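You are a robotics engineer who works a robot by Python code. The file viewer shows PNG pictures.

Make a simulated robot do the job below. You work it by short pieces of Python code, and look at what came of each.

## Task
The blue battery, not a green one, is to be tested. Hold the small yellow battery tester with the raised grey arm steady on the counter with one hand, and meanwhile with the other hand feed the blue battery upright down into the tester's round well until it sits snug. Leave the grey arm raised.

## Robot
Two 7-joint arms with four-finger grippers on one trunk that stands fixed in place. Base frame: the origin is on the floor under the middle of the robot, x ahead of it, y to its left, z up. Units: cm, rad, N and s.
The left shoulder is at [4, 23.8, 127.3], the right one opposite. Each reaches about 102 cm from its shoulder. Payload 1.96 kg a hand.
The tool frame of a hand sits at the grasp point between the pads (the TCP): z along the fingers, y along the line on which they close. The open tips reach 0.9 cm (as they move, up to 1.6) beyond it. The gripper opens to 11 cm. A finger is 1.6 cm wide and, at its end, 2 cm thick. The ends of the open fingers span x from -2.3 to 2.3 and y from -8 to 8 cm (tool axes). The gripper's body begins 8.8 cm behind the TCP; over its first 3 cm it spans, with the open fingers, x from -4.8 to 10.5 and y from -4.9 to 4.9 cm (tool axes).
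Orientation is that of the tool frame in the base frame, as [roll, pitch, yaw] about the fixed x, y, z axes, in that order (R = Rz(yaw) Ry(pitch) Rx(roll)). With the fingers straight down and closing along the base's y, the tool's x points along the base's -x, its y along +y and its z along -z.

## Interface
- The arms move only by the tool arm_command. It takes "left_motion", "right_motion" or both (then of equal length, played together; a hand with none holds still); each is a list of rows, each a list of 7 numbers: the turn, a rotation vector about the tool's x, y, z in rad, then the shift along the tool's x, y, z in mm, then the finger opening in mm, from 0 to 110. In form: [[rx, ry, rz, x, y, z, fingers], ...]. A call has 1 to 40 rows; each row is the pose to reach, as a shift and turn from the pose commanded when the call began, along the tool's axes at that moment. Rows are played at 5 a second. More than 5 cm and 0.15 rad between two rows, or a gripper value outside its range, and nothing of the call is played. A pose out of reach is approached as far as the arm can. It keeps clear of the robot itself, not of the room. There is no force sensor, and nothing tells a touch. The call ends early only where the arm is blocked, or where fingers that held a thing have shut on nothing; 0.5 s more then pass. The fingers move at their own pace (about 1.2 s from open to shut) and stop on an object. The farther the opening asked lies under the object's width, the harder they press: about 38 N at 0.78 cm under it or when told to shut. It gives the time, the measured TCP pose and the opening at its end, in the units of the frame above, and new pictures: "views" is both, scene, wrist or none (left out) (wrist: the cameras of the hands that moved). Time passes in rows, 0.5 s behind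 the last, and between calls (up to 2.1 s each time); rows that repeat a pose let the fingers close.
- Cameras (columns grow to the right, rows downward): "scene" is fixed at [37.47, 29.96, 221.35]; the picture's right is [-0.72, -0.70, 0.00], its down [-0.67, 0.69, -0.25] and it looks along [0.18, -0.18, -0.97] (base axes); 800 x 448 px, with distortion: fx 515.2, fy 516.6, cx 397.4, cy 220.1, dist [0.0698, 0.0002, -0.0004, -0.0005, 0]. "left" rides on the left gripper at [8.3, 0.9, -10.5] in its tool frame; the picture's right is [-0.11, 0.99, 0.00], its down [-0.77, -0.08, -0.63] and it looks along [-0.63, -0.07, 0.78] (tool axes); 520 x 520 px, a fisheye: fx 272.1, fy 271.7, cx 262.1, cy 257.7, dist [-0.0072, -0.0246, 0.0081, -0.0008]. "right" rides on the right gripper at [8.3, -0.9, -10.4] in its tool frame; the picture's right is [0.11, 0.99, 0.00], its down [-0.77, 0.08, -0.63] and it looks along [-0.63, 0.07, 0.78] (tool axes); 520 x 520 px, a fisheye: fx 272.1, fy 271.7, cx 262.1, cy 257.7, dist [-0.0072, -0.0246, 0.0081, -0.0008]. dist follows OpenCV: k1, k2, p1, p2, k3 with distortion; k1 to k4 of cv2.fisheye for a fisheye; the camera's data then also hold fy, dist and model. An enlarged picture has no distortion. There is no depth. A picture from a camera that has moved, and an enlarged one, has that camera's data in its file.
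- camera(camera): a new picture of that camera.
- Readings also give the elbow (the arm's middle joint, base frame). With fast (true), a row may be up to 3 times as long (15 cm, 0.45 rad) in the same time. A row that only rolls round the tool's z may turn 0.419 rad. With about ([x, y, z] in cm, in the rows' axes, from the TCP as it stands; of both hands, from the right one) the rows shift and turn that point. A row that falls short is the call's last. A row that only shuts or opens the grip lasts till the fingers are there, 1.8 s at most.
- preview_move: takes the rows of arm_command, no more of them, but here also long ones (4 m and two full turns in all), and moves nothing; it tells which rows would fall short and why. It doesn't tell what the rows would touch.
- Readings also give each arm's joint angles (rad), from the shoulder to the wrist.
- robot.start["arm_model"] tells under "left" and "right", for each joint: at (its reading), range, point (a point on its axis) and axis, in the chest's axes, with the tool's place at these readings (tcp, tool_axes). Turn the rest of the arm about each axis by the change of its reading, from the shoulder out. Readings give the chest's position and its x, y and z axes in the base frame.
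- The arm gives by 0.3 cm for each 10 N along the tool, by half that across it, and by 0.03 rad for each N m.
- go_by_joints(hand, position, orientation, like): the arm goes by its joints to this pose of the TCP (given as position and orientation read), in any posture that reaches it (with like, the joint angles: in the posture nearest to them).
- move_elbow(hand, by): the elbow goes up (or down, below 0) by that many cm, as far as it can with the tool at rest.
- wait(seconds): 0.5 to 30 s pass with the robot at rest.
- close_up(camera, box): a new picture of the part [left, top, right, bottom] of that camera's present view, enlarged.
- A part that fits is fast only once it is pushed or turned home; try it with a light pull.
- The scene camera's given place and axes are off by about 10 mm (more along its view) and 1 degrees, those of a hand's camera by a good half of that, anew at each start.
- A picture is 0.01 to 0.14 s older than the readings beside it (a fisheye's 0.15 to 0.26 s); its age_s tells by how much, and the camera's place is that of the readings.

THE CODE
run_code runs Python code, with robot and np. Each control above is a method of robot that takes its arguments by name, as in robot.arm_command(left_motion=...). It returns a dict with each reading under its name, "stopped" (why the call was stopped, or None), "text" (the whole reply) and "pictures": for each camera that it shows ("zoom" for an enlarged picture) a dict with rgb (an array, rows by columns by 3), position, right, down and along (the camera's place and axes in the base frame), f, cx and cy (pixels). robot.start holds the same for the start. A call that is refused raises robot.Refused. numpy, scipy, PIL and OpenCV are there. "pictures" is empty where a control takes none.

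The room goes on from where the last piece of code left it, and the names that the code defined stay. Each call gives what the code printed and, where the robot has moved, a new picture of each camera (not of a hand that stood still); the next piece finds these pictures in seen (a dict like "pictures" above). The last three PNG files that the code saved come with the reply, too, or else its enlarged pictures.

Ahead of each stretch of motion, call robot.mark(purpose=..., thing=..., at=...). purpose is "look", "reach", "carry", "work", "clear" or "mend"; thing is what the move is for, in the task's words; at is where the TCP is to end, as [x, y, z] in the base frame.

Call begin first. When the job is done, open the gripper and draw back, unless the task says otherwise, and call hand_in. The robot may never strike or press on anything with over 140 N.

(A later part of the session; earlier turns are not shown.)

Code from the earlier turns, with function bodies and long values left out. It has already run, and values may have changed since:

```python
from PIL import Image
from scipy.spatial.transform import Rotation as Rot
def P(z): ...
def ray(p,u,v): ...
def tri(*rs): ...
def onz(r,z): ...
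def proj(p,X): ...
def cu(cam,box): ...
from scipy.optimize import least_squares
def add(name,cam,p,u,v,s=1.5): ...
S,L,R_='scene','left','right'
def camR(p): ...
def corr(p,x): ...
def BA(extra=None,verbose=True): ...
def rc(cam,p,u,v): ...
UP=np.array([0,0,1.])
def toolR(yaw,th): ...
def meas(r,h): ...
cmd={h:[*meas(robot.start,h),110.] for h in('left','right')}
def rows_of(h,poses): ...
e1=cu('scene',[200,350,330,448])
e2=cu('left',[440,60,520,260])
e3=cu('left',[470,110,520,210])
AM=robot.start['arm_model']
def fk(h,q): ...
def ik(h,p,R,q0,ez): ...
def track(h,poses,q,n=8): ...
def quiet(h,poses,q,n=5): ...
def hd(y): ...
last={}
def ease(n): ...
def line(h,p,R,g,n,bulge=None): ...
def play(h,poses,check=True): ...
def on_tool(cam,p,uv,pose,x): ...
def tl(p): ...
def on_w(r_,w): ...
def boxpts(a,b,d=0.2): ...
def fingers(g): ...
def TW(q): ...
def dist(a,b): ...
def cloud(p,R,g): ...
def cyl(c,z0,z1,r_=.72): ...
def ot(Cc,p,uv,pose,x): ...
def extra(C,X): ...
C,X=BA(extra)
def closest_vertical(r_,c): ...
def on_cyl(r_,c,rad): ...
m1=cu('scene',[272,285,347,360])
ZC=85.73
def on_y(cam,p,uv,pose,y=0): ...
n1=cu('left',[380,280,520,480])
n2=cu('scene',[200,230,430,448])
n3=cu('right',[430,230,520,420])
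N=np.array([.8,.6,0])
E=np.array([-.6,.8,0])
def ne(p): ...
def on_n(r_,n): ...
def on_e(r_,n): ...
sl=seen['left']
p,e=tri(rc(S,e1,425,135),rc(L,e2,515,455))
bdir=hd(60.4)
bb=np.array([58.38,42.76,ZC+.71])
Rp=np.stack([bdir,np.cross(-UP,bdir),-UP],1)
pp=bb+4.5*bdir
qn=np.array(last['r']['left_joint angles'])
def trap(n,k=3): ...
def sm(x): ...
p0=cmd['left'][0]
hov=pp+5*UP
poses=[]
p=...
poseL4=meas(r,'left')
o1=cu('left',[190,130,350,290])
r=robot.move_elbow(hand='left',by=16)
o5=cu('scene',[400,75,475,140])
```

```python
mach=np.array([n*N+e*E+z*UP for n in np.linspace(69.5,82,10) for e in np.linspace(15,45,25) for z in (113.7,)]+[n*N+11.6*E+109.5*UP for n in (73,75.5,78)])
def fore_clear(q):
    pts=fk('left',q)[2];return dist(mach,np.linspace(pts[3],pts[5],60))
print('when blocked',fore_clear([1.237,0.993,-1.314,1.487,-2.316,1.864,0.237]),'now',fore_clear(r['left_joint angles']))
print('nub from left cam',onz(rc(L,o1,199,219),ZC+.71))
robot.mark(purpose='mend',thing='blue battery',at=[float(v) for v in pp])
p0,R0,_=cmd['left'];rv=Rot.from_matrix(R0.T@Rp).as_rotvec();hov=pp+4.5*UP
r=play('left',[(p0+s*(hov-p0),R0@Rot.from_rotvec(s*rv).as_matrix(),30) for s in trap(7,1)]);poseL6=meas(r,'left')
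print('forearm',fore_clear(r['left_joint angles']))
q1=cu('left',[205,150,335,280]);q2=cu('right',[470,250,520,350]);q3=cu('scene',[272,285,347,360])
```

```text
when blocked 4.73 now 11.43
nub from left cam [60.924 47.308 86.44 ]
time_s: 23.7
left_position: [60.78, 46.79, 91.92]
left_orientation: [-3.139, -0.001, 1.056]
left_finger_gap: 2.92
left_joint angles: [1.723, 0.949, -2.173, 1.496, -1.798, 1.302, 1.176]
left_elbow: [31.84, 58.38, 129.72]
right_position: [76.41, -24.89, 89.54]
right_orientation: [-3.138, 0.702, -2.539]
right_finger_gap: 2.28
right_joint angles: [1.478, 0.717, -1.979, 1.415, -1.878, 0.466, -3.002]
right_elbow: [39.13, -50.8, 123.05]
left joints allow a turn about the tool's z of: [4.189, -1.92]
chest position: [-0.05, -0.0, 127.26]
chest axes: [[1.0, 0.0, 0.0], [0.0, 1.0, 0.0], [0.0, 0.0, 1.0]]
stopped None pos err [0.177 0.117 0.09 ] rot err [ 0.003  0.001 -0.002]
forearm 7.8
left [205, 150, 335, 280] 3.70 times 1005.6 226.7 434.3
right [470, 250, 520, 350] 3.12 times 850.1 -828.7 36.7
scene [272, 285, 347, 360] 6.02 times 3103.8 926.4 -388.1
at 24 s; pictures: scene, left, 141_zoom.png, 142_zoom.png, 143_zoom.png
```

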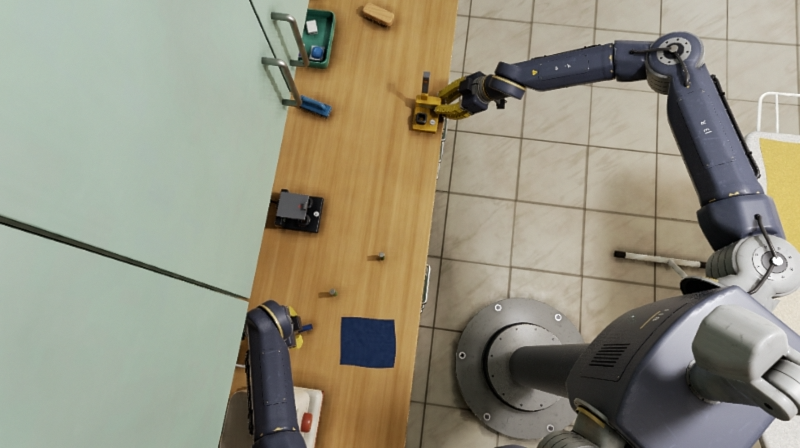

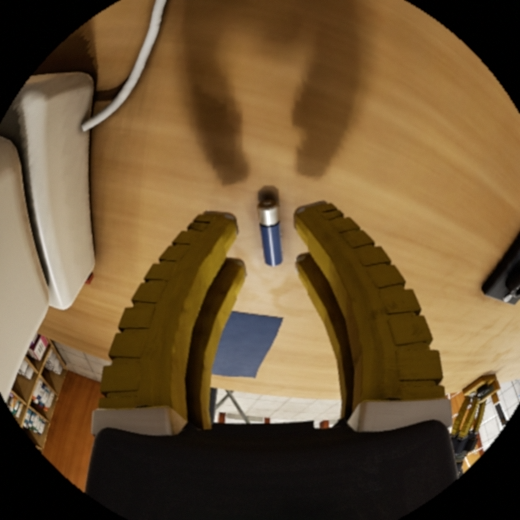

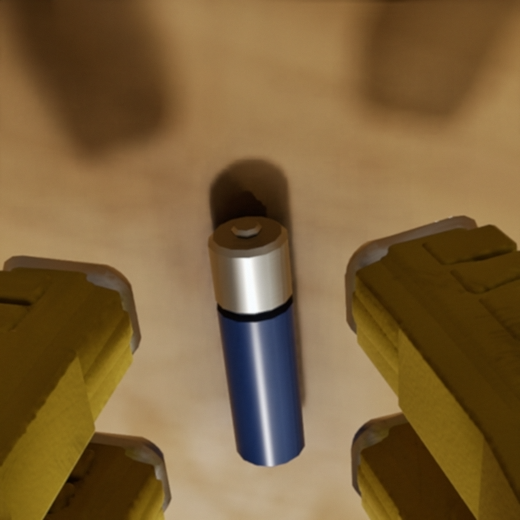

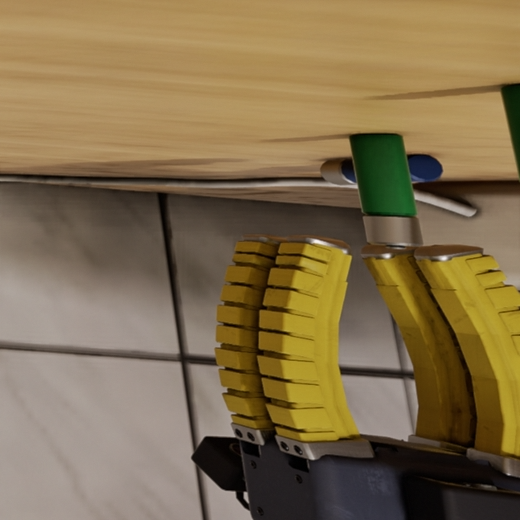

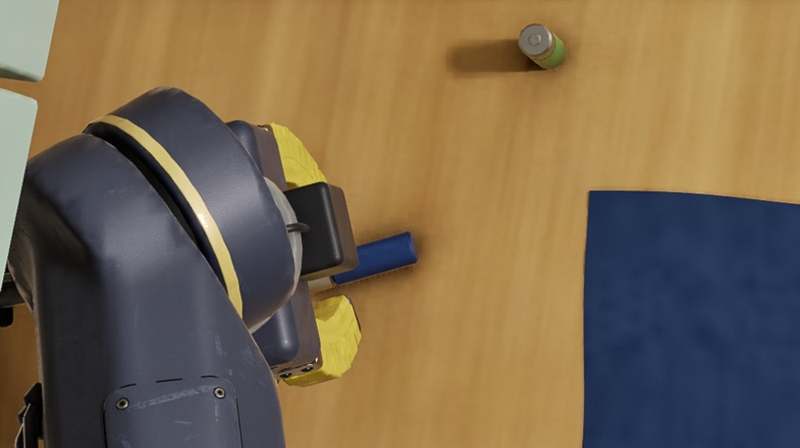

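```python
def intool(p,pose): return pose[1].T@(p-pose[0])
def fit_batt(cam,p,sideA,sideB,nub,x0):
    # axis: nub point (3) and two tilts; silhouettes tangent at r=0.71
    rs=[rc(cam,p,*uv) for uv in sideA+sideB];rn=rc(cam,p,*nub)
    def f(x):
        a=Rot.from_rotvec(x[3:]).apply(x0[1]);out=[]
        for o,d in rs:
            n=np.cross(a,d);out.append((abs((x[:3]-o)@n)/np.linalg.norm(n)-.705)/.01)
        return np.r_[out,np.cross(x[:3]-rn[0],rn[1])/.02,x[3:]/.03]
    s=least_squares(f,np.r_[x0[0],0,0,0]);return s.x[:3],Rot.from_rotvec(s.x[3:]).apply(x0[1])
nb=onz(rc(L,q1,246,228),ZC+.71);print(nb,intool(nb,poseL6))
nb2,ax=fit_batt(L,q1,[(209,250),(218,310),(236,445)],[(290,240),(293,300),(305,438)],(246,228),(nb,bdir));print(nb2,ax,intool(nb2,poseL6),poseL6[1].T@ax)
print(tri(rc(L,q1,246,228),rc(L,o1,199,219),rc(S,m1,300,278)))
print('bottom',intool(bb,poseL6))
qn=np.array(r['left_joint angles'])
for ez in (133,131,129,127,125):
    q,e=quiet('left',[(pp,Rp,ez)],qn);print(ez,np.round(q,2),fore_clear(q))
# tip heights from the right camera
for uv,x in [((300,238),-2.2),((346,243),-2.2),((352,255),-2.2),((432,252),-2.2),((480,247),-2.2)]: print(uv,on_tool(R_,q2,uv,poseL6,x))
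print('batt end',on_tool(R_,q2,(428,168),poseL6,intool(bb,poseL6)[0]))
# reach at the tester with a level hand
def upR(yaw,th=0):
    h=hd(yaw);t=np.radians(th);z=np.cos(t)*h-np.sin(t)*UP;x=np.sin(t)*h+np.cos(t)*UP;return np.stack([x,np.cross(z,x),z],1)
O2=onz(rc(S,o5,288,288),89.8)*[1,1,0];print('well',O2);poseR4=meas(r,'right')
for y2 in (-55,-45,-35,-25):
    B=upR(y2);pb=O2-.9*hd(y2)+92.3*UP
    mid=(np.array([66,12,104.]),upR(15,40),14)
    t=robot.preview_move(left_motion=rows_of('left',[(pp+8*UP,Rp,14),mid,(pb+5*UP,B,14),(pb,B,14),(pb,B,28)]))['text']
    print(y2,t,dist(cloud(pb,B,1.4),cloud(*poseR4,2.3)),dist(cloud(pb,B,2.6),cloud(*poseR4,2.3)),'wrist n',(pb-22.8*hd(y2))@N)
```

```text
[61.113 47.113 86.44 ] [0.439 0.145 5.48 ]
[61.155 47.136 86.518] [0.491 0.871 0.007] [0.481 0.17  5.402] [ 1.    -0.001 -0.006]
(array([60.931, 47.14 , 86.291]), array([0.165, 0.173, 0.096]))
bottom [-4.695 -0.091  5.476]
133 [ 1.83  0.79 -2.58  1.46 -1.45  0.94  1.22] 7.96
131 [ 1.77  0.85 -2.44  1.46 -1.58  1.04  1.23] 6.85
129 [ 1.7   0.9  -2.29  1.46 -1.7   1.14  1.22] 5.76
127 [ 1.62  0.93 -2.15  1.46 -1.81  1.23  1.2 ] 4.71
125 [ 1.54  0.96 -2.    1.46 -1.91  1.32  1.18] 3.71
(300, 238) [-2.2    3.814  1.381]
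(346, 243) [-2.2    2.106  1.274]
(352, 255) [-2.2    1.961  0.672]
(432, 252) [-2.2   -0.964  1.097]
(480, 247) [-2.2   -2.681  1.504]
batt end [-4.695  0.345  5.158]
well [ 78.179 -17.385   0.   ]
-55 left hand would fall short: row 3, 4, 5 (row 3: joint 3, 5 at its end (1 is at the shoulder); short by 27.4 cm and 1.239 rad; another posture of the arm reaches the last pose) 1.82 1.36 wrist n 52.885663871676805
-45 left hand would fall short: row 3, 4, 5 (row 3: joint 3, 5 at its end (1 is at the shoulder); short by 27.0 cm and 1.1 rad; another posture of the arm reaches the last pose) 1.66 1.09 wrist n 48.76064489227895
-35 left hand would fall short: row 3, 4, 5 (row 3: joint 3, 5 at its end (1 is at the shoulder); short by 26.5 cm and 0.96 rad; another posture of the arm reaches the last pose) 1.38 0.86 wrist n 44.73746520029577
-25 left hand would fall short: row 3, 4, 5 (row 3: joint 3, 5 at its end (1 is at the shoulder); short by 25.7 cm and 0.82 rad; another posture of the arm reaches the last pose) 1.0 0.54 wrist n 40.93836707484105
at 24 s; pictures: scene
```

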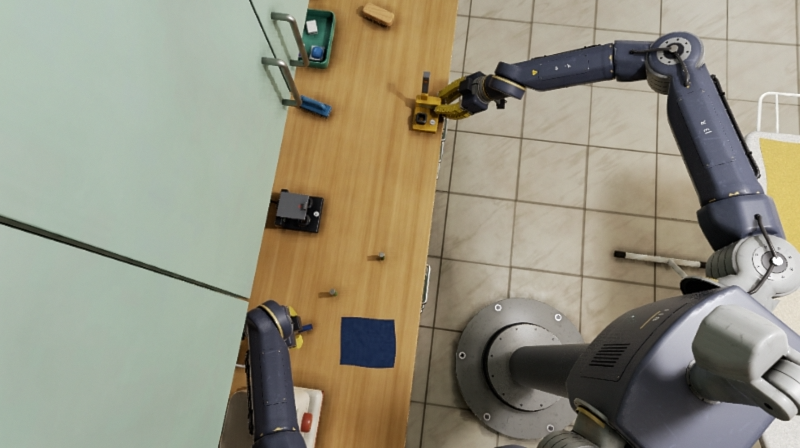

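```python
rng=np.random.default_rng(0);lim=np.array(AM['left']['range'])
for y2 in (-45,-35,-25):
    B=upR(y2);pb=O2-.9*hd(y2)+92.3*UP
    for ez in (120,114,108):
        for q0 in ([1.3,0,-1.8,.8,-1.8,-.9,0],[1.3,0,-1.8,.8,1.5,.9,-2.5],[1.3,0,-1.8,.8,1.5,.9,2.5]):
            q,e=ik('left',pb,B,np.array(q0,float),ez);print(y2,ez,np.round(q,2),round(e,2),np.round(fk('left',q)[2][3],1))
```

```text
-45 120 [ 1.47 -0.21 -2.76  1.05 -0.36 -1.18  0.26] 0.0 [ 46.6  13.6 120. ]
-45 120 [ 1.47 -0.21 -2.76  1.05  2.13  1.18 -3.52] 0.0 [ 46.6  13.6 120. ]
-45 120 [ 1.47 -0.21 -2.76  1.05  2.13  1.18  2.76] 0.0 [ 46.6  13.6 120. ]
-45 114 [ 1.31  0.01 -2.22  1.05 -0.78 -0.87 -0.12] 0.0 [ 46.3  21.5 114. ]
-45 114 [ 1.31  0.01 -2.22  1.05  1.9   0.87 -3.72] 0.0 [ 46.3  21.5 114. ]
-45 114 [ 1.31  0.01 -2.22  1.05  1.9   0.87  2.56] 0.0 [ 46.3  21.5 114. ]
-45 108 [ 1.14  0.09 -1.82  1.05 -1.08 -0.61 -0.37] 0.0 [ 44.   24.6 108. ]
-45 108 [ 1.14  0.09 -1.82  1.05  1.75  0.61 -3.82] 0.0 [ 44.   24.6 108. ]
-45 108 [ 1.14  0.09 -1.82  1.05  1.75  0.61  2.46] 0.0 [ 44.   24.6 108. ]
-35 120 [ 1.47 -0.22 -2.7   1.1  -0.11 -1.24  0.07] 0.0 [ 46.3  12.6 120. ]
-35 120 [ 1.47 -0.23 -2.7   1.1   2.35  1.24 -3.76] 0.0 [ 46.3  12.6 120. ]
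-35 120 [ 1.47 -0.23 -2.7   1.1   2.35  1.24  2.53] 0.0 [ 46.3  12.6 120. ]
-35 114 [ 1.31 -0.03 -2.22  1.1  -0.44 -1.02 -0.32] 0.0 [ 46.2  19.9 114. ]
-35 114 [ 1.31 -0.03 -2.22  1.1   2.16  1.02 -4.01] 0.0 [ 46.2  19.9 114. ]
-35 114 [ 1.31 -0.03 -2.22  1.1   2.16  1.02  2.27] 0.0 [ 46.2  19.9 114. ]
-35 108 [ 1.14  0.06 -1.85  1.1  -0.67 -0.82 -0.62] 0.0 [ 44.   23.1 108. ]
-35 108 [ 1.14  0.06 -1.85  1.1   2.05  0.82 -4.19] 0.0 [ 44.   23.1 108. ]
-35 108 [ 1.14  0.06 -1.85  1.1   2.05  0.82  2.09] 0.0 [ 44.   23.1 108. ]
-25 120 [ 1.47 -0.29 -2.7   1.11  0.18 -1.34 -0.02] 0.0 [ 45.5   9.9 120. ]
-25 120 [ 1.47 -0.29 -2.7   1.11  2.57  1.34 -3.91] 0.0 [ 45.5   9.9 120. ]
-25 120 [ 1.47 -0.29 -2.7   1.11  2.57  1.34  2.37] 0.0 [ 45.5   9.9 120. ]
-25 114 [ 1.31 -0.09 -2.24  1.11 -0.15 -1.21 -0.4 ] 0.0 [ 45.8  17.1 114. ]
-25 114 [ 1.31 -0.09 -2.24  1.11  2.33  1.21 -4.21] 0.0 [ 45.8  17.1 114. ]
-25 114 [ 1.31 -0.09 -2.24  1.11  2.33  1.21  2.07] 0.0 [ 45.8  17.1 114. ]
-25 108 [ 1.14 -0.   -1.88  1.11 -0.39 -1.05 -0.7 ] 0.0 [ 43.8  20.5 108. ]
-25 108 [ 1.14 -0.   -1.88  1.11  2.19  1.05 -4.41] 0.0 [ 43.8  20.5 108. ]
-25 108 [ 1.14 -0.   -1.88  1.11  2.19  1.05  1.88] 0.0 [ 43.8  20.5 108. ]
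at 24 s; pictures: none, as the robot has not moved
```

```python
def jpath(qa,qb,pa_,Ra,pb_,Rb,ss,g):
    fa,fb=fk('left',qa),fk('left',qb);out=[]
    ra=Rot.from_matrix(fa[1].T@Ra).as_rotvec();rb=Rot.from_matrix(fb[1].T@Rb).as_rotvec()
    for s in ss:
        p,R,_=fk('left',qa+s*(qb-qa));R=Rot.from_matrix(R).as_matrix()
        out.append((p+(1-s)*(pa_-fa[0])+s*(pb_-fb[0]),R@Rot.from_rotvec((1-s)*ra+s*rb).as_matrix(),g))
    return out
pl=pp+7*UP
qa,e=quiet('left',[(pl,Rp,129)],qn)
for y2 in (-45,-38,-30):
  for ez in (114,108):
    B=upR(y2);pb=O2-.9*hd(y2)+92.3*UP;ph=pb+5*UP-3*hd(y2)
    qb,e=ik('left',ph,B,np.array([1.3,0,-1.8,.8,-1.2,-.9,0]),ez)
    ps=jpath(qa,qb,pl,Rp,ph,B,trap(24),14)
    t=robot.preview_move(left_motion=rows_of('left',[(pl,Rp,14)]+ps+[(pb,B,14)]))['text'];print(y2,ez,t)
for p,R,g in ps[::3]: print(p,R[:,2])
```

```text
-45 114 every row is in reach
-45 108 every row is in reach
-38 114 every row is in reach
-38 108 every row is in reach
-30 114 left hand would fall short: row 23, 24, 25, 26 (row 23: the arm would meet the robot's body; short by 0.6 cm and 0.052 rad; another posture of the arm reaches the last pose)
-30 108 left hand would fall short: row 23, 24, 25, 26 (row 23: the arm would meet the robot's body; short by 0.3 cm and 0.035 rad; another posture of the arm reaches the last pose)
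[61.135 45.743 94.124] [ 0.014 -0.017 -1.   ]
[65.408 36.876 92.644] [ 0.125 -0.188 -0.974]
[69.638 24.385 91.952] [ 0.247 -0.43  -0.869]
[72.419 12.413 92.759] [ 0.351 -0.635 -0.688]
[74.177  2.12  94.577] [ 0.458 -0.758 -0.464]
[75.244 -5.836 96.527] [ 0.58  -0.777 -0.245]
[ 75.638 -11.391  97.685] [ 0.716 -0.693 -0.08 ]
[ 75.134 -14.74   97.548] [ 0.837 -0.548 -0.006]
at 24 s; pictures: scene
```

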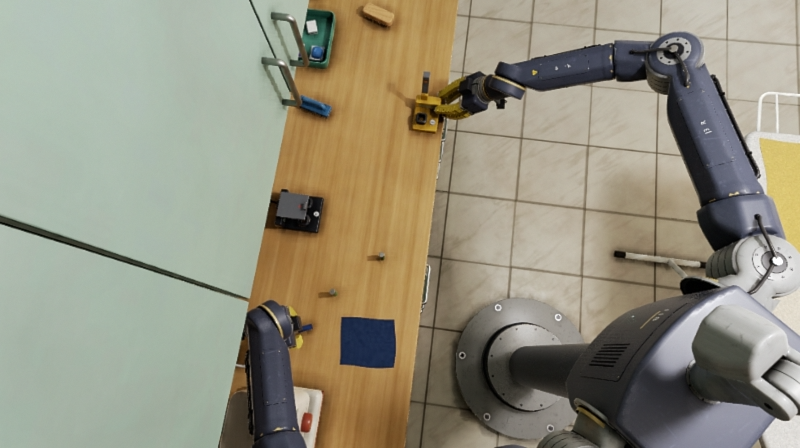

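```python
tgt=cmd['left'][0]+Rp@np.array([-0.05,0.1,4.55])
robot.mark(purpose='mend',thing='blue battery',at=[float(v) for v in tgt])
r=robot.move_elbow(hand='left',by=5);print(r['left_elbow'],r['left_position'],r['left_joint angles'])
if r['left_elbow'][2]>133:
    r=play('left',line('left',tgt,Rp,26,4));poseL7=meas(r,'left')
    print('forearm',fore_clear(r['left_joint angles']))
    s1=cu('left',[205,195,335,325]);s2=cu('right',[485,240,520,300]);s3=cu('scene',[272,295,335,355])
```

```text
[33.96, 55.34, 134.74] [60.77, 46.76, 91.95] [1.897, 0.845, -2.513, 1.497, -1.529, 1.075, 1.199]
time_s: 25.9
left_position: [60.83, 46.51, 87.43]
left_orientation: [-3.139, -0.001, 1.054]
left_finger_gap: 2.71
left_joint angles: [1.714, 0.887, -2.313, 1.452, -1.682, 1.131, 1.216]
left_elbow: [33.84, 57.0, 129.39]
right_position: [76.4, -24.9, 89.55]
right_orientation: [-3.138, 0.702, -2.539]
right_finger_gap: 2.28
right_joint angles: [1.478, 0.717, -1.979, 1.415, -1.878, 0.466, -3.002]
right_elbow: [39.57, -50.69, 122.91]
left joints allow a turn about the tool's z of: [4.189, -1.745]
chest position: [-0.07, -0.01, 127.26]
chest axes: [[1.0, 0.0, 0.0002], [0.0, 1.0, 0.0001], [-0.0002, -0.0001, 1.0]]
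stopped None pos err [ 0.165 -0.07   0.15 ] rot err [0.003 0.001 0.   ]
forearm 6.08
left [205, 195, 335, 325] 3.81 times 1037.9 227.2 250.2
right [485, 240, 520, 300] 4.96 times 1348.8 -1480.0 163.2
scene [272, 295, 335, 355] 7.52 times 3875.6 1102.3 -558.9
at 26 s; pictures: scene, left, 160_zoom.png, 161_zoom.png, 162_zoom.png
```

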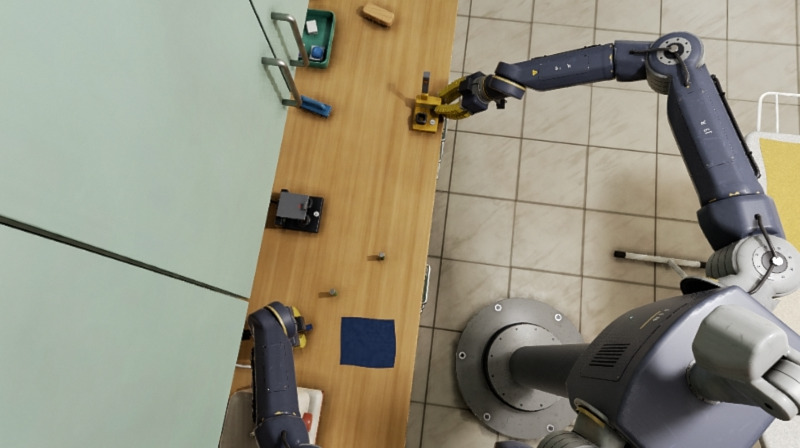

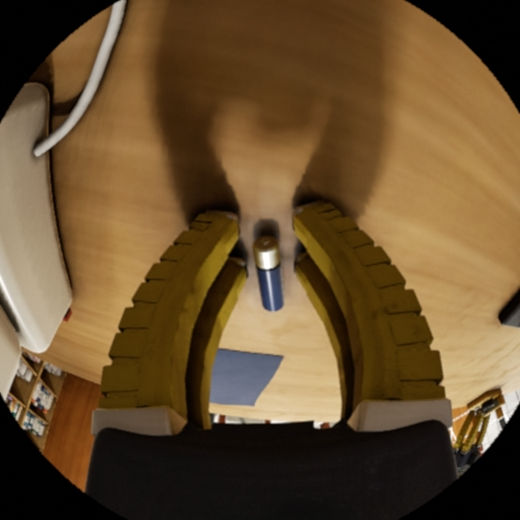

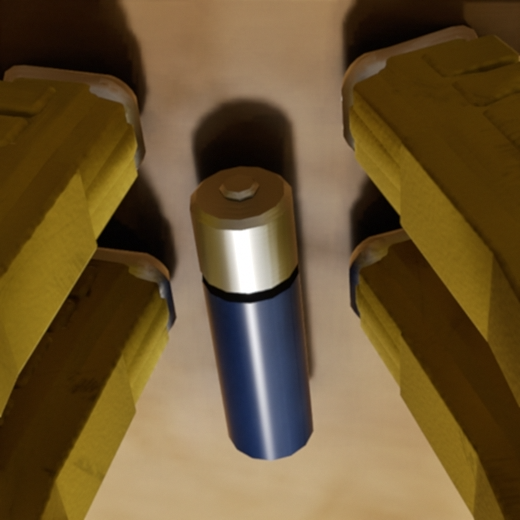

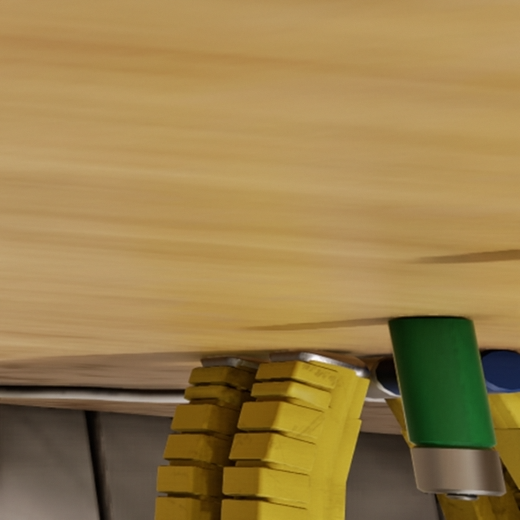

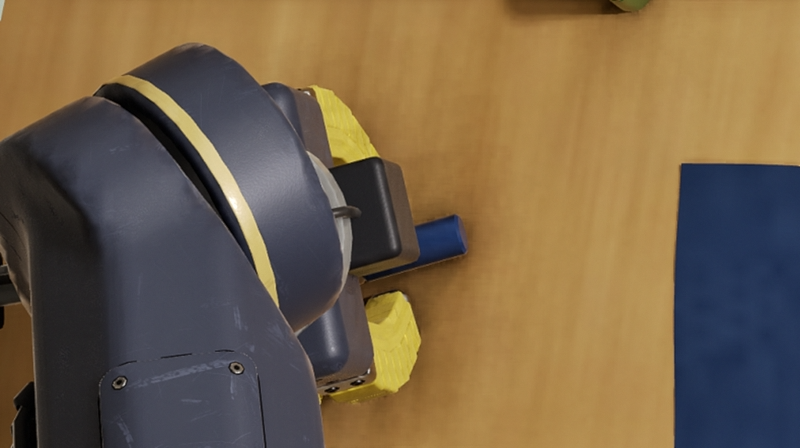

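```python
nb3,ax3=fit_batt(L,s1,[(190,205),(203,280),(230,438)],[(292,195),(298,270),(313,430)],(239,185),(nb,bdir));print(nb3,intool(nb3,poseL7),poseL7[1].T@ax3)
print(intool(onz(rc(L,s1,239,185),ZC+.71),poseL7))
for uv in [(175,315),(350,290),(172,328),(352,308),(165,275),(352,268)]: print(uv,on_tool(L,s1,uv,poseL7,-1.5),on_tool(L,s1,uv,poseL7,-2.1),on_tool(L,s1,uv,poseL7,-.9))
s4=cu('right',[498,256,520,284])
im=Image.fromarray(s1['rgb']).crop((80,150,440,420)).resize((1080,810),Image.LANCZOS);Image.fromarray((255*(np.array(im)/255.)**.6).astype('uint8')).save('tips.png')
Image.fromarray(s4['rgb']).save('side.png')
```

```text
[60.909 47.013 86.2  ] [ 0.475 -0.177  1.231] [ 1.    -0.004 -0.01 ]
[ 0.646 -0.159  0.991]
(175, 315) [-1.5   -1.323  0.858] [-2.1   -1.438  1.514] [-0.9   -1.208  0.202]
(350, 290) [-1.5    1.267  1.115] [-2.1    1.303  1.786] [-0.9    1.23   0.443]
(172, 328) [-1.5   -1.354  0.585] [-2.1   -1.471  1.225] [-0.9   -1.238 -0.055]
(352, 308) [-1.5    1.262  0.723] [-2.1    1.299  1.371] [-0.9    1.226  0.075]
(165, 275) [-1.5   -1.522  1.785] [-2.1   -1.648  2.495] [-0.9   -1.395  1.075]
(352, 268) [-1.5    1.338  1.607] [-2.1    1.379  2.307] [-0.9    1.297  0.907]
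right [498, 256, 520, 284] 7.13 times 1939.8 -2341.6 124.1
at 26 s; pictures: tips.png, side.png
```

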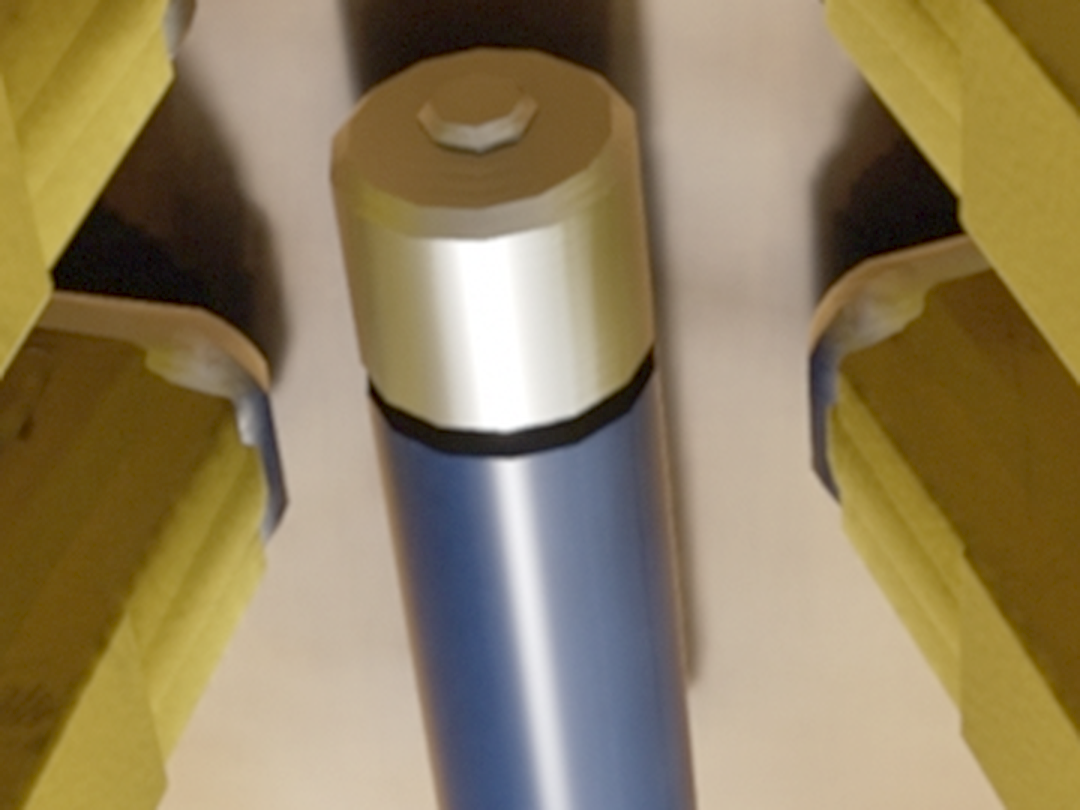

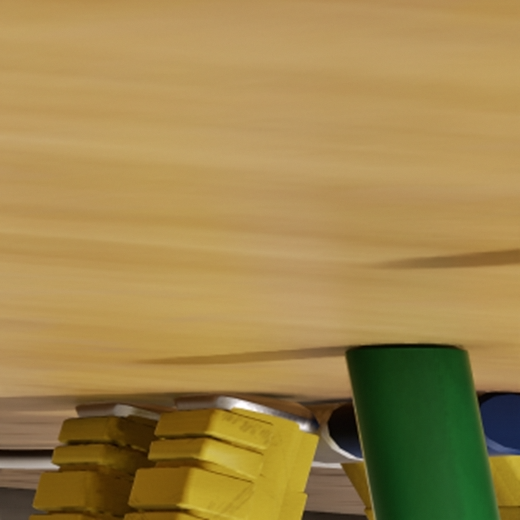

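```python
p0=cmd['left'][0];p1=p0+Rp@np.array([0.03,-0.08,0.35])
robot.mark(purpose='mend',thing='blue battery',at=[float(v) for v in p1])
r=play('left',[(p0+.6*(p1-p0),Rp,23),(p1,Rp,19),(p1,Rp,15),(p1,Rp,11)]);poseL8=meas(r,'left')
print('forearm',fore_clear(r['left_joint angles']))
t1=cu('left',[205,195,335,325]);t2=cu('right',[498,262,520,290])
```

```text
time_s: 27.0
left_position: [60.64, 46.49, 87.38]
left_orientation: [3.138, 0.0, 1.052]
left_finger_gap: 1.42
left_joint angles: [1.676, 0.906, -2.246, 1.45, -1.731, 1.164, 1.211]
left_elbow: [33.85, 56.87, 128.26]
right_position: [76.37, -24.93, 89.55]
right_orientation: [-3.138, 0.702, -2.539]
right_finger_gap: 2.28
right_joint angles: [1.478, 0.719, -1.979, 1.417, -1.878, 0.466, -3.0]
right_elbow: [38.96, -50.64, 123.05]
left joints allow a turn about the tool's z of: [4.189, -1.745]
chest position: [-0.08, -0.02, 127.26]
chest axes: [[1.0, 0.0, 0.0002], [0.0, 1.0, 0.0002], [-0.0002, -0.0002, 1.0]]
stopped None pos err [ 0.03  -0.155  0.45 ] rot err [-0.004 -0.     0.002]
forearm 5.44
left [205, 195, 335, 325] 3.81 times 1037.9 227.2 250.2
right [498, 262, 520, 290] 7.13 times 1939.8 -2345.9 59.4
at 27 s; pictures: scene, left, 167_zoom.png, 168_zoom.png
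```

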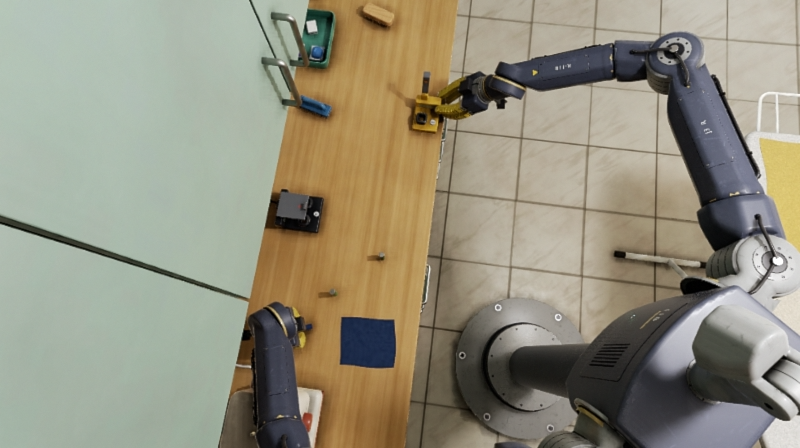

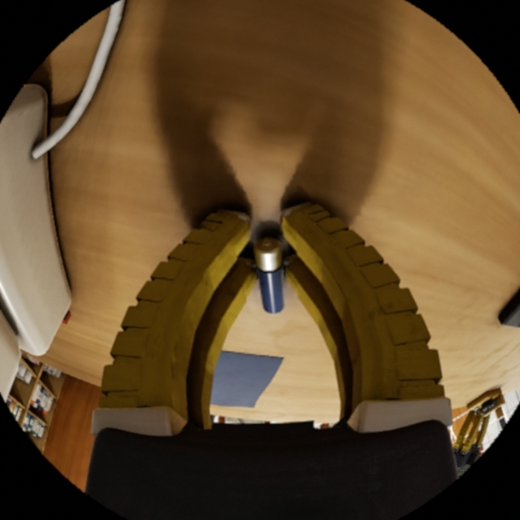

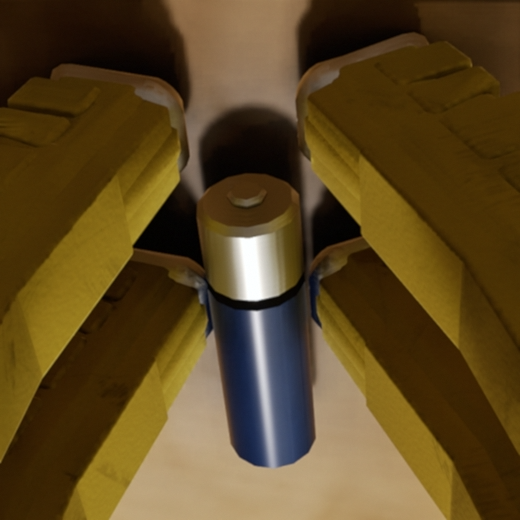

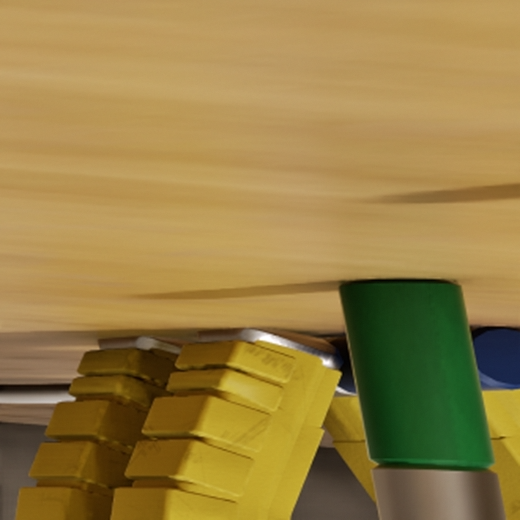

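```python
p0=cmd['left'][0];p1=p0+2.5*UP-1.0*E
robot.mark(purpose='carry',thing='blue battery',at=[float(v) for v in p1])
r=play('left',[(p0+.3*UP,Rp,11),(p0+.7*UP,Rp,11),(p0+1.6*UP-.4*E,Rp,11),(p1,Rp,11)]);poseL9=meas(r,'left')
print('forearm',fore_clear(r['left_joint angles']))
u1=cu('left',[205,195,335,325]);u2=cu('right',[492,266,520,300])
```

```text
time_s: 28.9
left_position: [61.32, 45.92, 89.36]
left_orientation: [3.138, -0.002, 1.052]
left_finger_gap: 4.19
left_joint angles: [1.681, 0.915, -2.183, 1.466, -1.78, 1.244, 1.204]
left_elbow: [33.18, 57.38, 128.76]
right_position: [76.39, -24.92, 89.55]
right_orientation: [-3.138, 0.702, -2.539]
right_finger_gap: 2.28
right_joint angles: [1.478, 0.719, -1.979, 1.417, -1.878, 0.466, -3.0]
right_elbow: [38.96, -50.64, 123.05]
left joints allow a turn about the tool's z of: [4.189, -1.745]
chest position: [-0.05, -0.0, 127.26]
chest axes: [[1.0, 0.0, 0.0], [0.0, 1.0, 0.0], [0.0, 0.0, 1.0]]
stopped None pos err [ 0.11   0.075 -0.07 ] rot err [-0.004  0.002  0.002]
forearm 6.77
left [205, 195, 335, 325] 3.81 times 1037.9 227.2 250.2
right [492, 266, 520, 300] 5.90 times 1604.4 -1858.9 30.7
at 29 s; pictures: scene, left, 172_zoom.png, 173_zoom.png
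```

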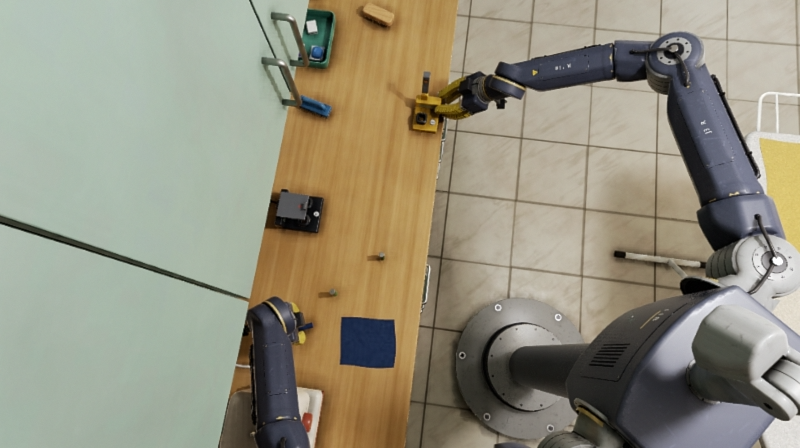

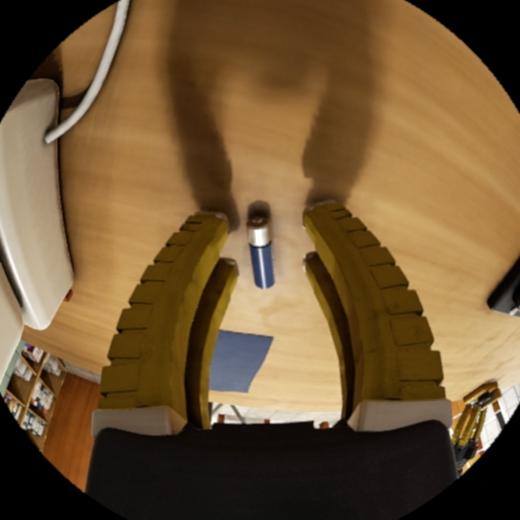

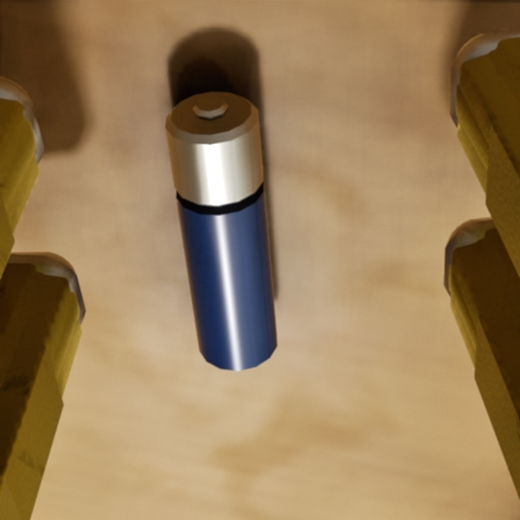

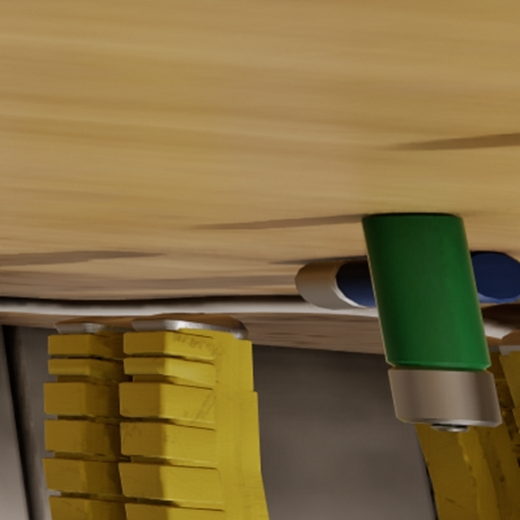

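```python
nbA=onz(rc(L,s1,239,185),86.3);nbB=onz(rc(L,t1,246,192),86.3);nbC=onz(rc(L,u1,210,106),86.3);print(nbA,nbB,nbC)
nb4,ax4=fit_batt(L,u1,[(166,128),(178,200),(200,350)],[(259,115),(264,190),(277,343)],(210,106),(nbC,bdir));print(nb4,poseL9[1].T@ax4)
p1=cmd['left'][0]+1.0*E
robot.mark(purpose='mend',thing='blue battery',at=[float(v) for v in p1-2.4*UP])
r=play('left',[(cmd['left'][0]+.5*E,Rp,26.2),(p1,Rp,26.2)])
r=robot.move_elbow(hand='left',by=5);print(r['text']);poseL10=meas(r,'left')
u3=cu('left',[205,195,335,325])
```

```text
[60.951 47.071 86.3  ] [61.05  47.021 86.3  ] [61.225 46.79  86.3  ]
[61.218 46.767 86.26 ] [ 1.     0.018 -0.013]
time_s: 30.0
left_position: [60.83, 46.68, 89.51]
left_orientation: [3.138, -0.002, 1.052]
left_finger_gap: 2.76
left_joint angles: [1.686, 0.934, -2.187, 1.475, -1.784, 1.244, 1.194]
left_elbow: [32.68, 57.63, 128.84]
right_position: [76.38, -24.92, 89.55]
right_orientation: [-3.138, 0.702, -2.539]
right_finger_gap: 2.28
right_joint angles: [1.478, 0.719, -1.979, 1.417, -1.878, 0.466, -3.0]
right_elbow: [38.96, -50.64, 123.05]
left joints allow a turn about the tool's z of: [4.189, -1.745]
chest position: [-0.05, -0.0, 127.26]
chest axes: [[1.0, 0.0, 0.0], [0.0, 1.0, 0.0], [0.0, 0.0, 1.0]]
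stopped None pos err [0.22  0.035 0.08 ] rot err [-0.004  0.002  0.002]
time_s: 31.0
left_position: [60.86, 46.64, 89.53]
left_orientation: [3.138, -0.002, 1.052]
left_finger_gap: 2.76
left_joint angles: [1.852, 0.829, -2.52, 1.475, -1.513, 1.019, 1.213]
left_elbow: [34.76, 55.27, 133.44]
right_position: [76.39, -24.92, 89.55]
right_orientation: [-3.138, 0.702, -2.539]
right_finger_gap: 2.28
right_joint angles: [1.478, 0.719, -1.979, 1.417, -1.878, 0.466, -3.002]
right_elbow: [38.96, -50.64, 123.05]
chest position: [-0.04, -0.02, 127.26]
chest axes: [[1.0, 0.0, -0.0001], [0.0, 1.0, 0.0002], [0.0001, -0.0002, 1.0]]
left [205, 195, 335, 325] 3.81 times 1037.9 227.2 250.2
at 31 s; pictures: scene, left, 178_zoom.png
```

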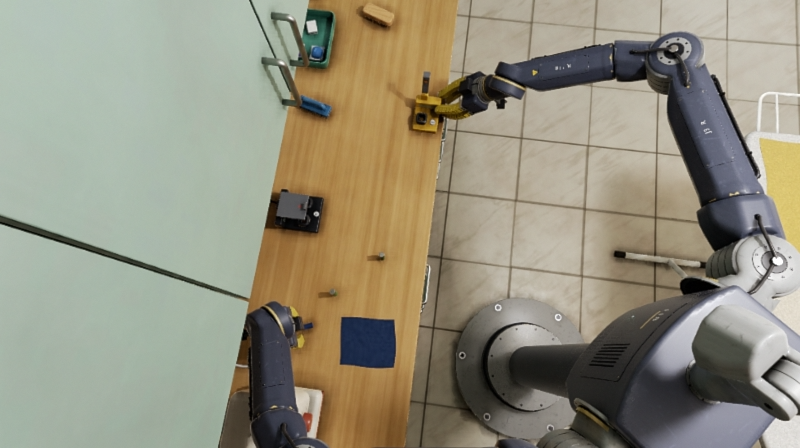

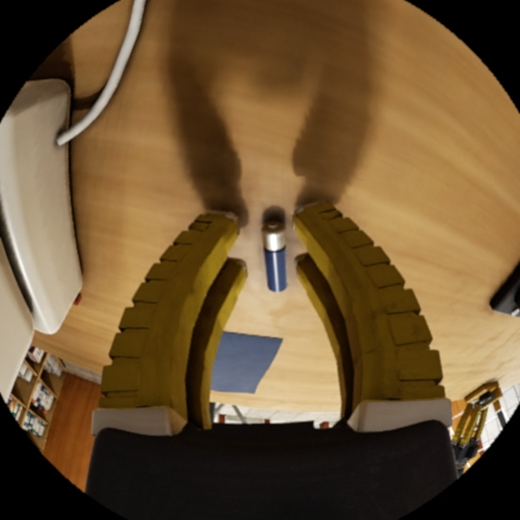

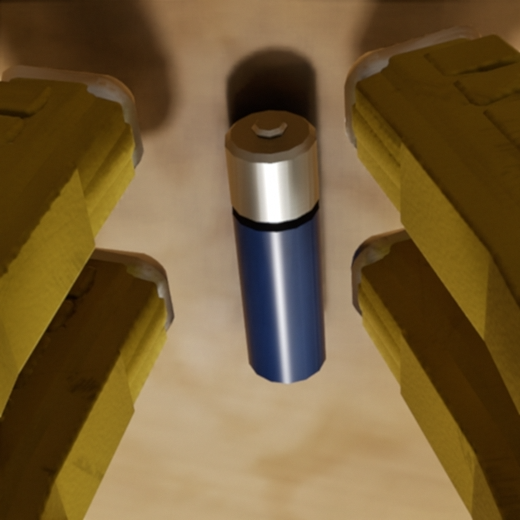

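```python
nb5,ax5=fit_batt(L,u3,[(224,148),(233,220),(248,362)],[(318,133),(320,210),(326,355)],(269,125),(nbC,bdir));v=intool(nb5,poseL10);print(nb5,v,poseL10[1].T@ax5)
p0=cmd['left'][0];p1=p0+Rp@np.array([0,v[1]+0.02,0]);p1[2]=87.08
robot.mark(purpose='mend',thing='blue battery',at=[float(v) for v in p1])
r=play('left',line('left',p1,Rp,26.2,3)+[(p1,Rp,19.2),(p1,Rp,12.1),(p1,Rp,12.1)]);poseL11=meas(r,'left')
print('forearm',fore_clear(r['left_joint angles']))
t3=cu('left',[205,195,335,325])
```

```text
[61.196 46.815 86.664] [0.313 0.195 2.868] [ 1.     0.019 -0.015]
time_s: 33.0
left_position: [61.11, 46.5, 87.31]
left_orientation: [-3.14, -0.003, 1.051]
left_finger_gap: 1.91
left_joint angles: [1.77, 0.843, -2.431, 1.443, -1.58, 1.047, 1.218]
left_elbow: [34.93, 55.32, 130.85]
right_position: [76.38, -24.93, 89.55]
right_orientation: [-3.138, 0.702, -2.539]
right_finger_gap: 2.28
right_joint angles: [1.478, 0.719, -1.979, 1.417, -1.878, 0.466, -3.002]
right_elbow: [38.96, -50.64, 123.05]
left joints allow a turn about the tool's z of: [4.189, -1.745]
chest position: [-0.06, -0.01, 127.26]
chest axes: [[1.0, -0.0001, 0.0], [0.0001, 1.0, 0.0], [0.0, 0.0, 1.0]]
stopped in row 4 (left hand): the held thing left the tool; the commanded pose is now the measured one
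stopped stopped in row 4 (left hand): the held thing left the tool; the commanded pose is now the measured one pos err [ 0.313 -0.039  0.23 ] rot err [0.002 0.003 0.003]
forearm 7.15
left [205, 195, 335, 325] 3.81 times 1037.9 227.2 250.2
at 33 s; pictures: scene, left, 182_zoom.png
```

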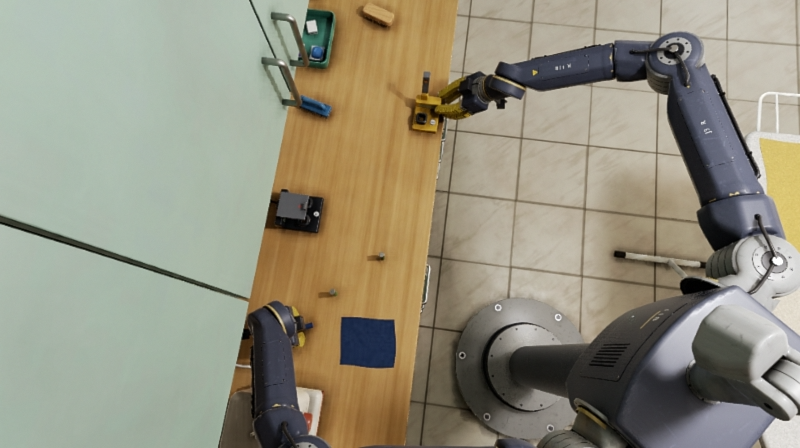

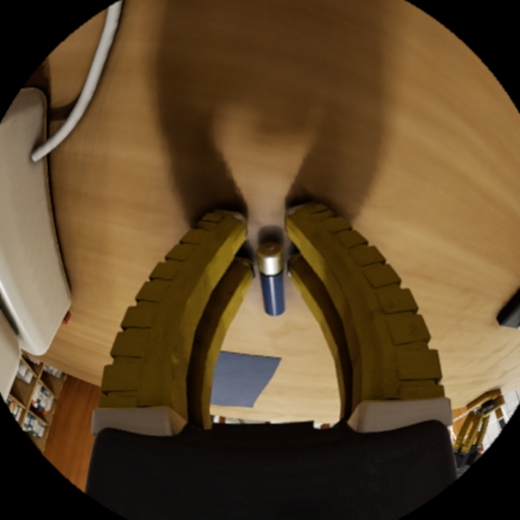

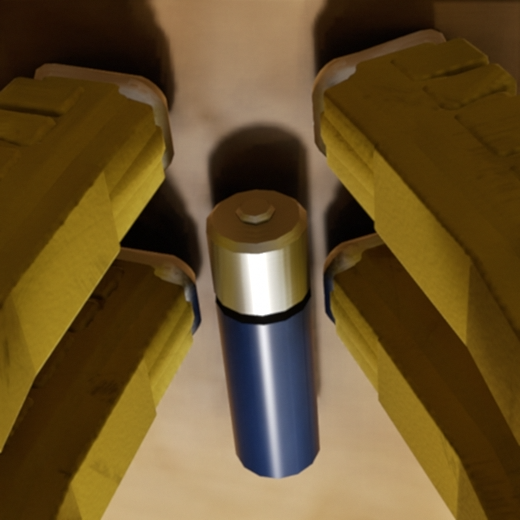

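```python
cmd['left']=[poseL11[0],poseL11[1],19.2]
p1=poseL11[0]-0.12*UP;Rq=poseL11[1]
robot.mark(purpose='mend',thing='blue battery',at=[float(v) for v in p1])
r=play('left',[(p1,Rq,12.1),(p1,Rq,12.1),(p1,Rq,12.1)]);poseL12=meas(r,'left')
print('forearm',fore_clear(r['left_joint angles']))
t4=cu('left',[205,195,335,325])
```

```text
time_s: 33.9
left_position: [61.06, 46.5, 87.22]
left_orientation: [3.14, -0.002, 1.054]
left_finger_gap: 1.41
left_joint angles: [1.752, 0.853, -2.4, 1.443, -1.606, 1.065, 1.218]
left_elbow: [34.68, 55.8, 130.42]
right_position: [76.38, -24.92, 89.55]
right_orientation: [-3.138, 0.702, -2.539]
right_finger_gap: 2.28
right_joint angles: [1.478, 0.719, -1.979, 1.417, -1.878, 0.466, -3.0]
right_elbow: [38.96, -50.64, 123.05]
left joints allow a turn about the tool's z of: [4.189, -1.745]
chest position: [-0.06, -0.01, 127.26]
chest axes: [[1.0, 0.0, 0.0001], [0.0, 1.0, 0.0001], [-0.0001, -0.0001, 1.0]]
stopped None pos err [-0.05  0.    0.03] rot err [-0.003 -0.001 -0.003]
forearm 6.79
left [205, 195, 335, 325] 3.81 times 1037.9 227.2 250.2
at 34 s; pictures: scene, left, 186_zoom.png
```

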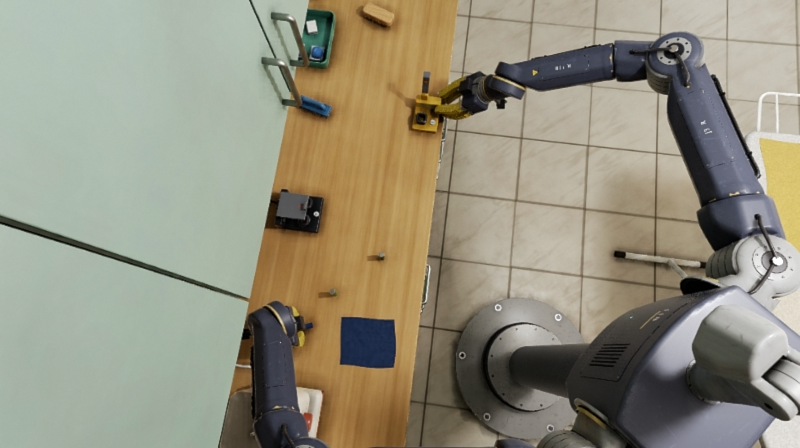

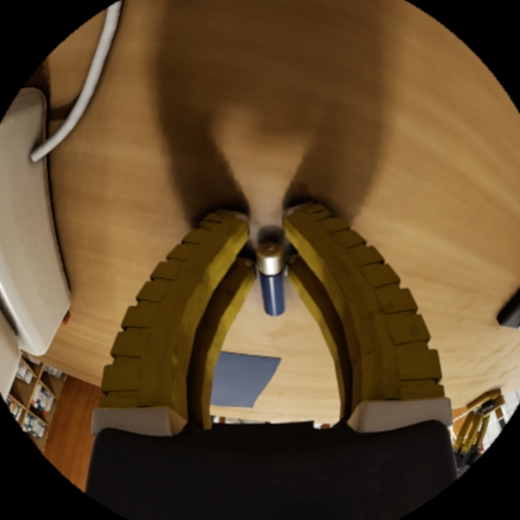

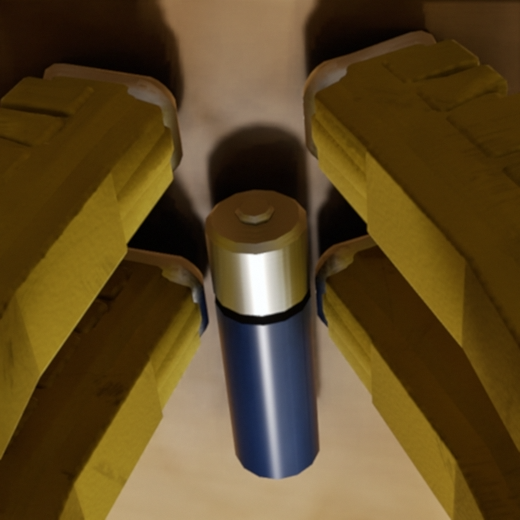

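```python
p0=cmd['left'][0]
robot.mark(purpose='carry',thing='blue battery',at=[float(v) for v in p0+1.2*UP])
r=play('left',[(p0+d*UP,Rq,12.1) for d in(.1,.2,.3,.4,.7,1.2)]);poseL13=meas(r,'left')
print('forearm',fore_clear(r['left_joint angles']))
t5=cu('left',[205,195,335,325]);t6=cu('right',[495,262,520,292])
```

```text
time_s: 35.9
left_position: [61.09, 46.53, 88.5]
left_orientation: [3.141, -0.002, 1.054]
left_finger_gap: 1.33
left_joint angles: [1.677, 0.916, -2.21, 1.456, -1.761, 1.211, 1.199]
left_elbow: [32.9, 57.49, 128.29]
right_position: [76.39, -24.92, 89.55]
right_orientation: [-3.138, 0.702, -2.539]
right_finger_gap: 2.28
right_joint angles: [1.478, 0.719, -1.979, 1.417, -1.878, 0.466, -3.0]
right_elbow: [38.96, -50.64, 123.05]
left joints allow a turn about the tool's z of: [4.189, -1.745]
chest position: [-0.05, -0.0, 127.26]
chest axes: [[1.0, 0.0, 0.0], [0.0, 1.0, 0.0], [0.0, 0.0, 1.0]]
stopped None pos err [-0.02  0.03  0.11] rot err [-0.002 -0.001 -0.003]
forearm 5.97
left [205, 195, 335, 325] 3.81 times 1037.9 227.2 250.2
right [495, 262, 520, 292] 6.63 times 1805.3 -2140.9 62.7
at 36 s; pictures: scene, left, 190_zoom.png, 191_zoom.png
```

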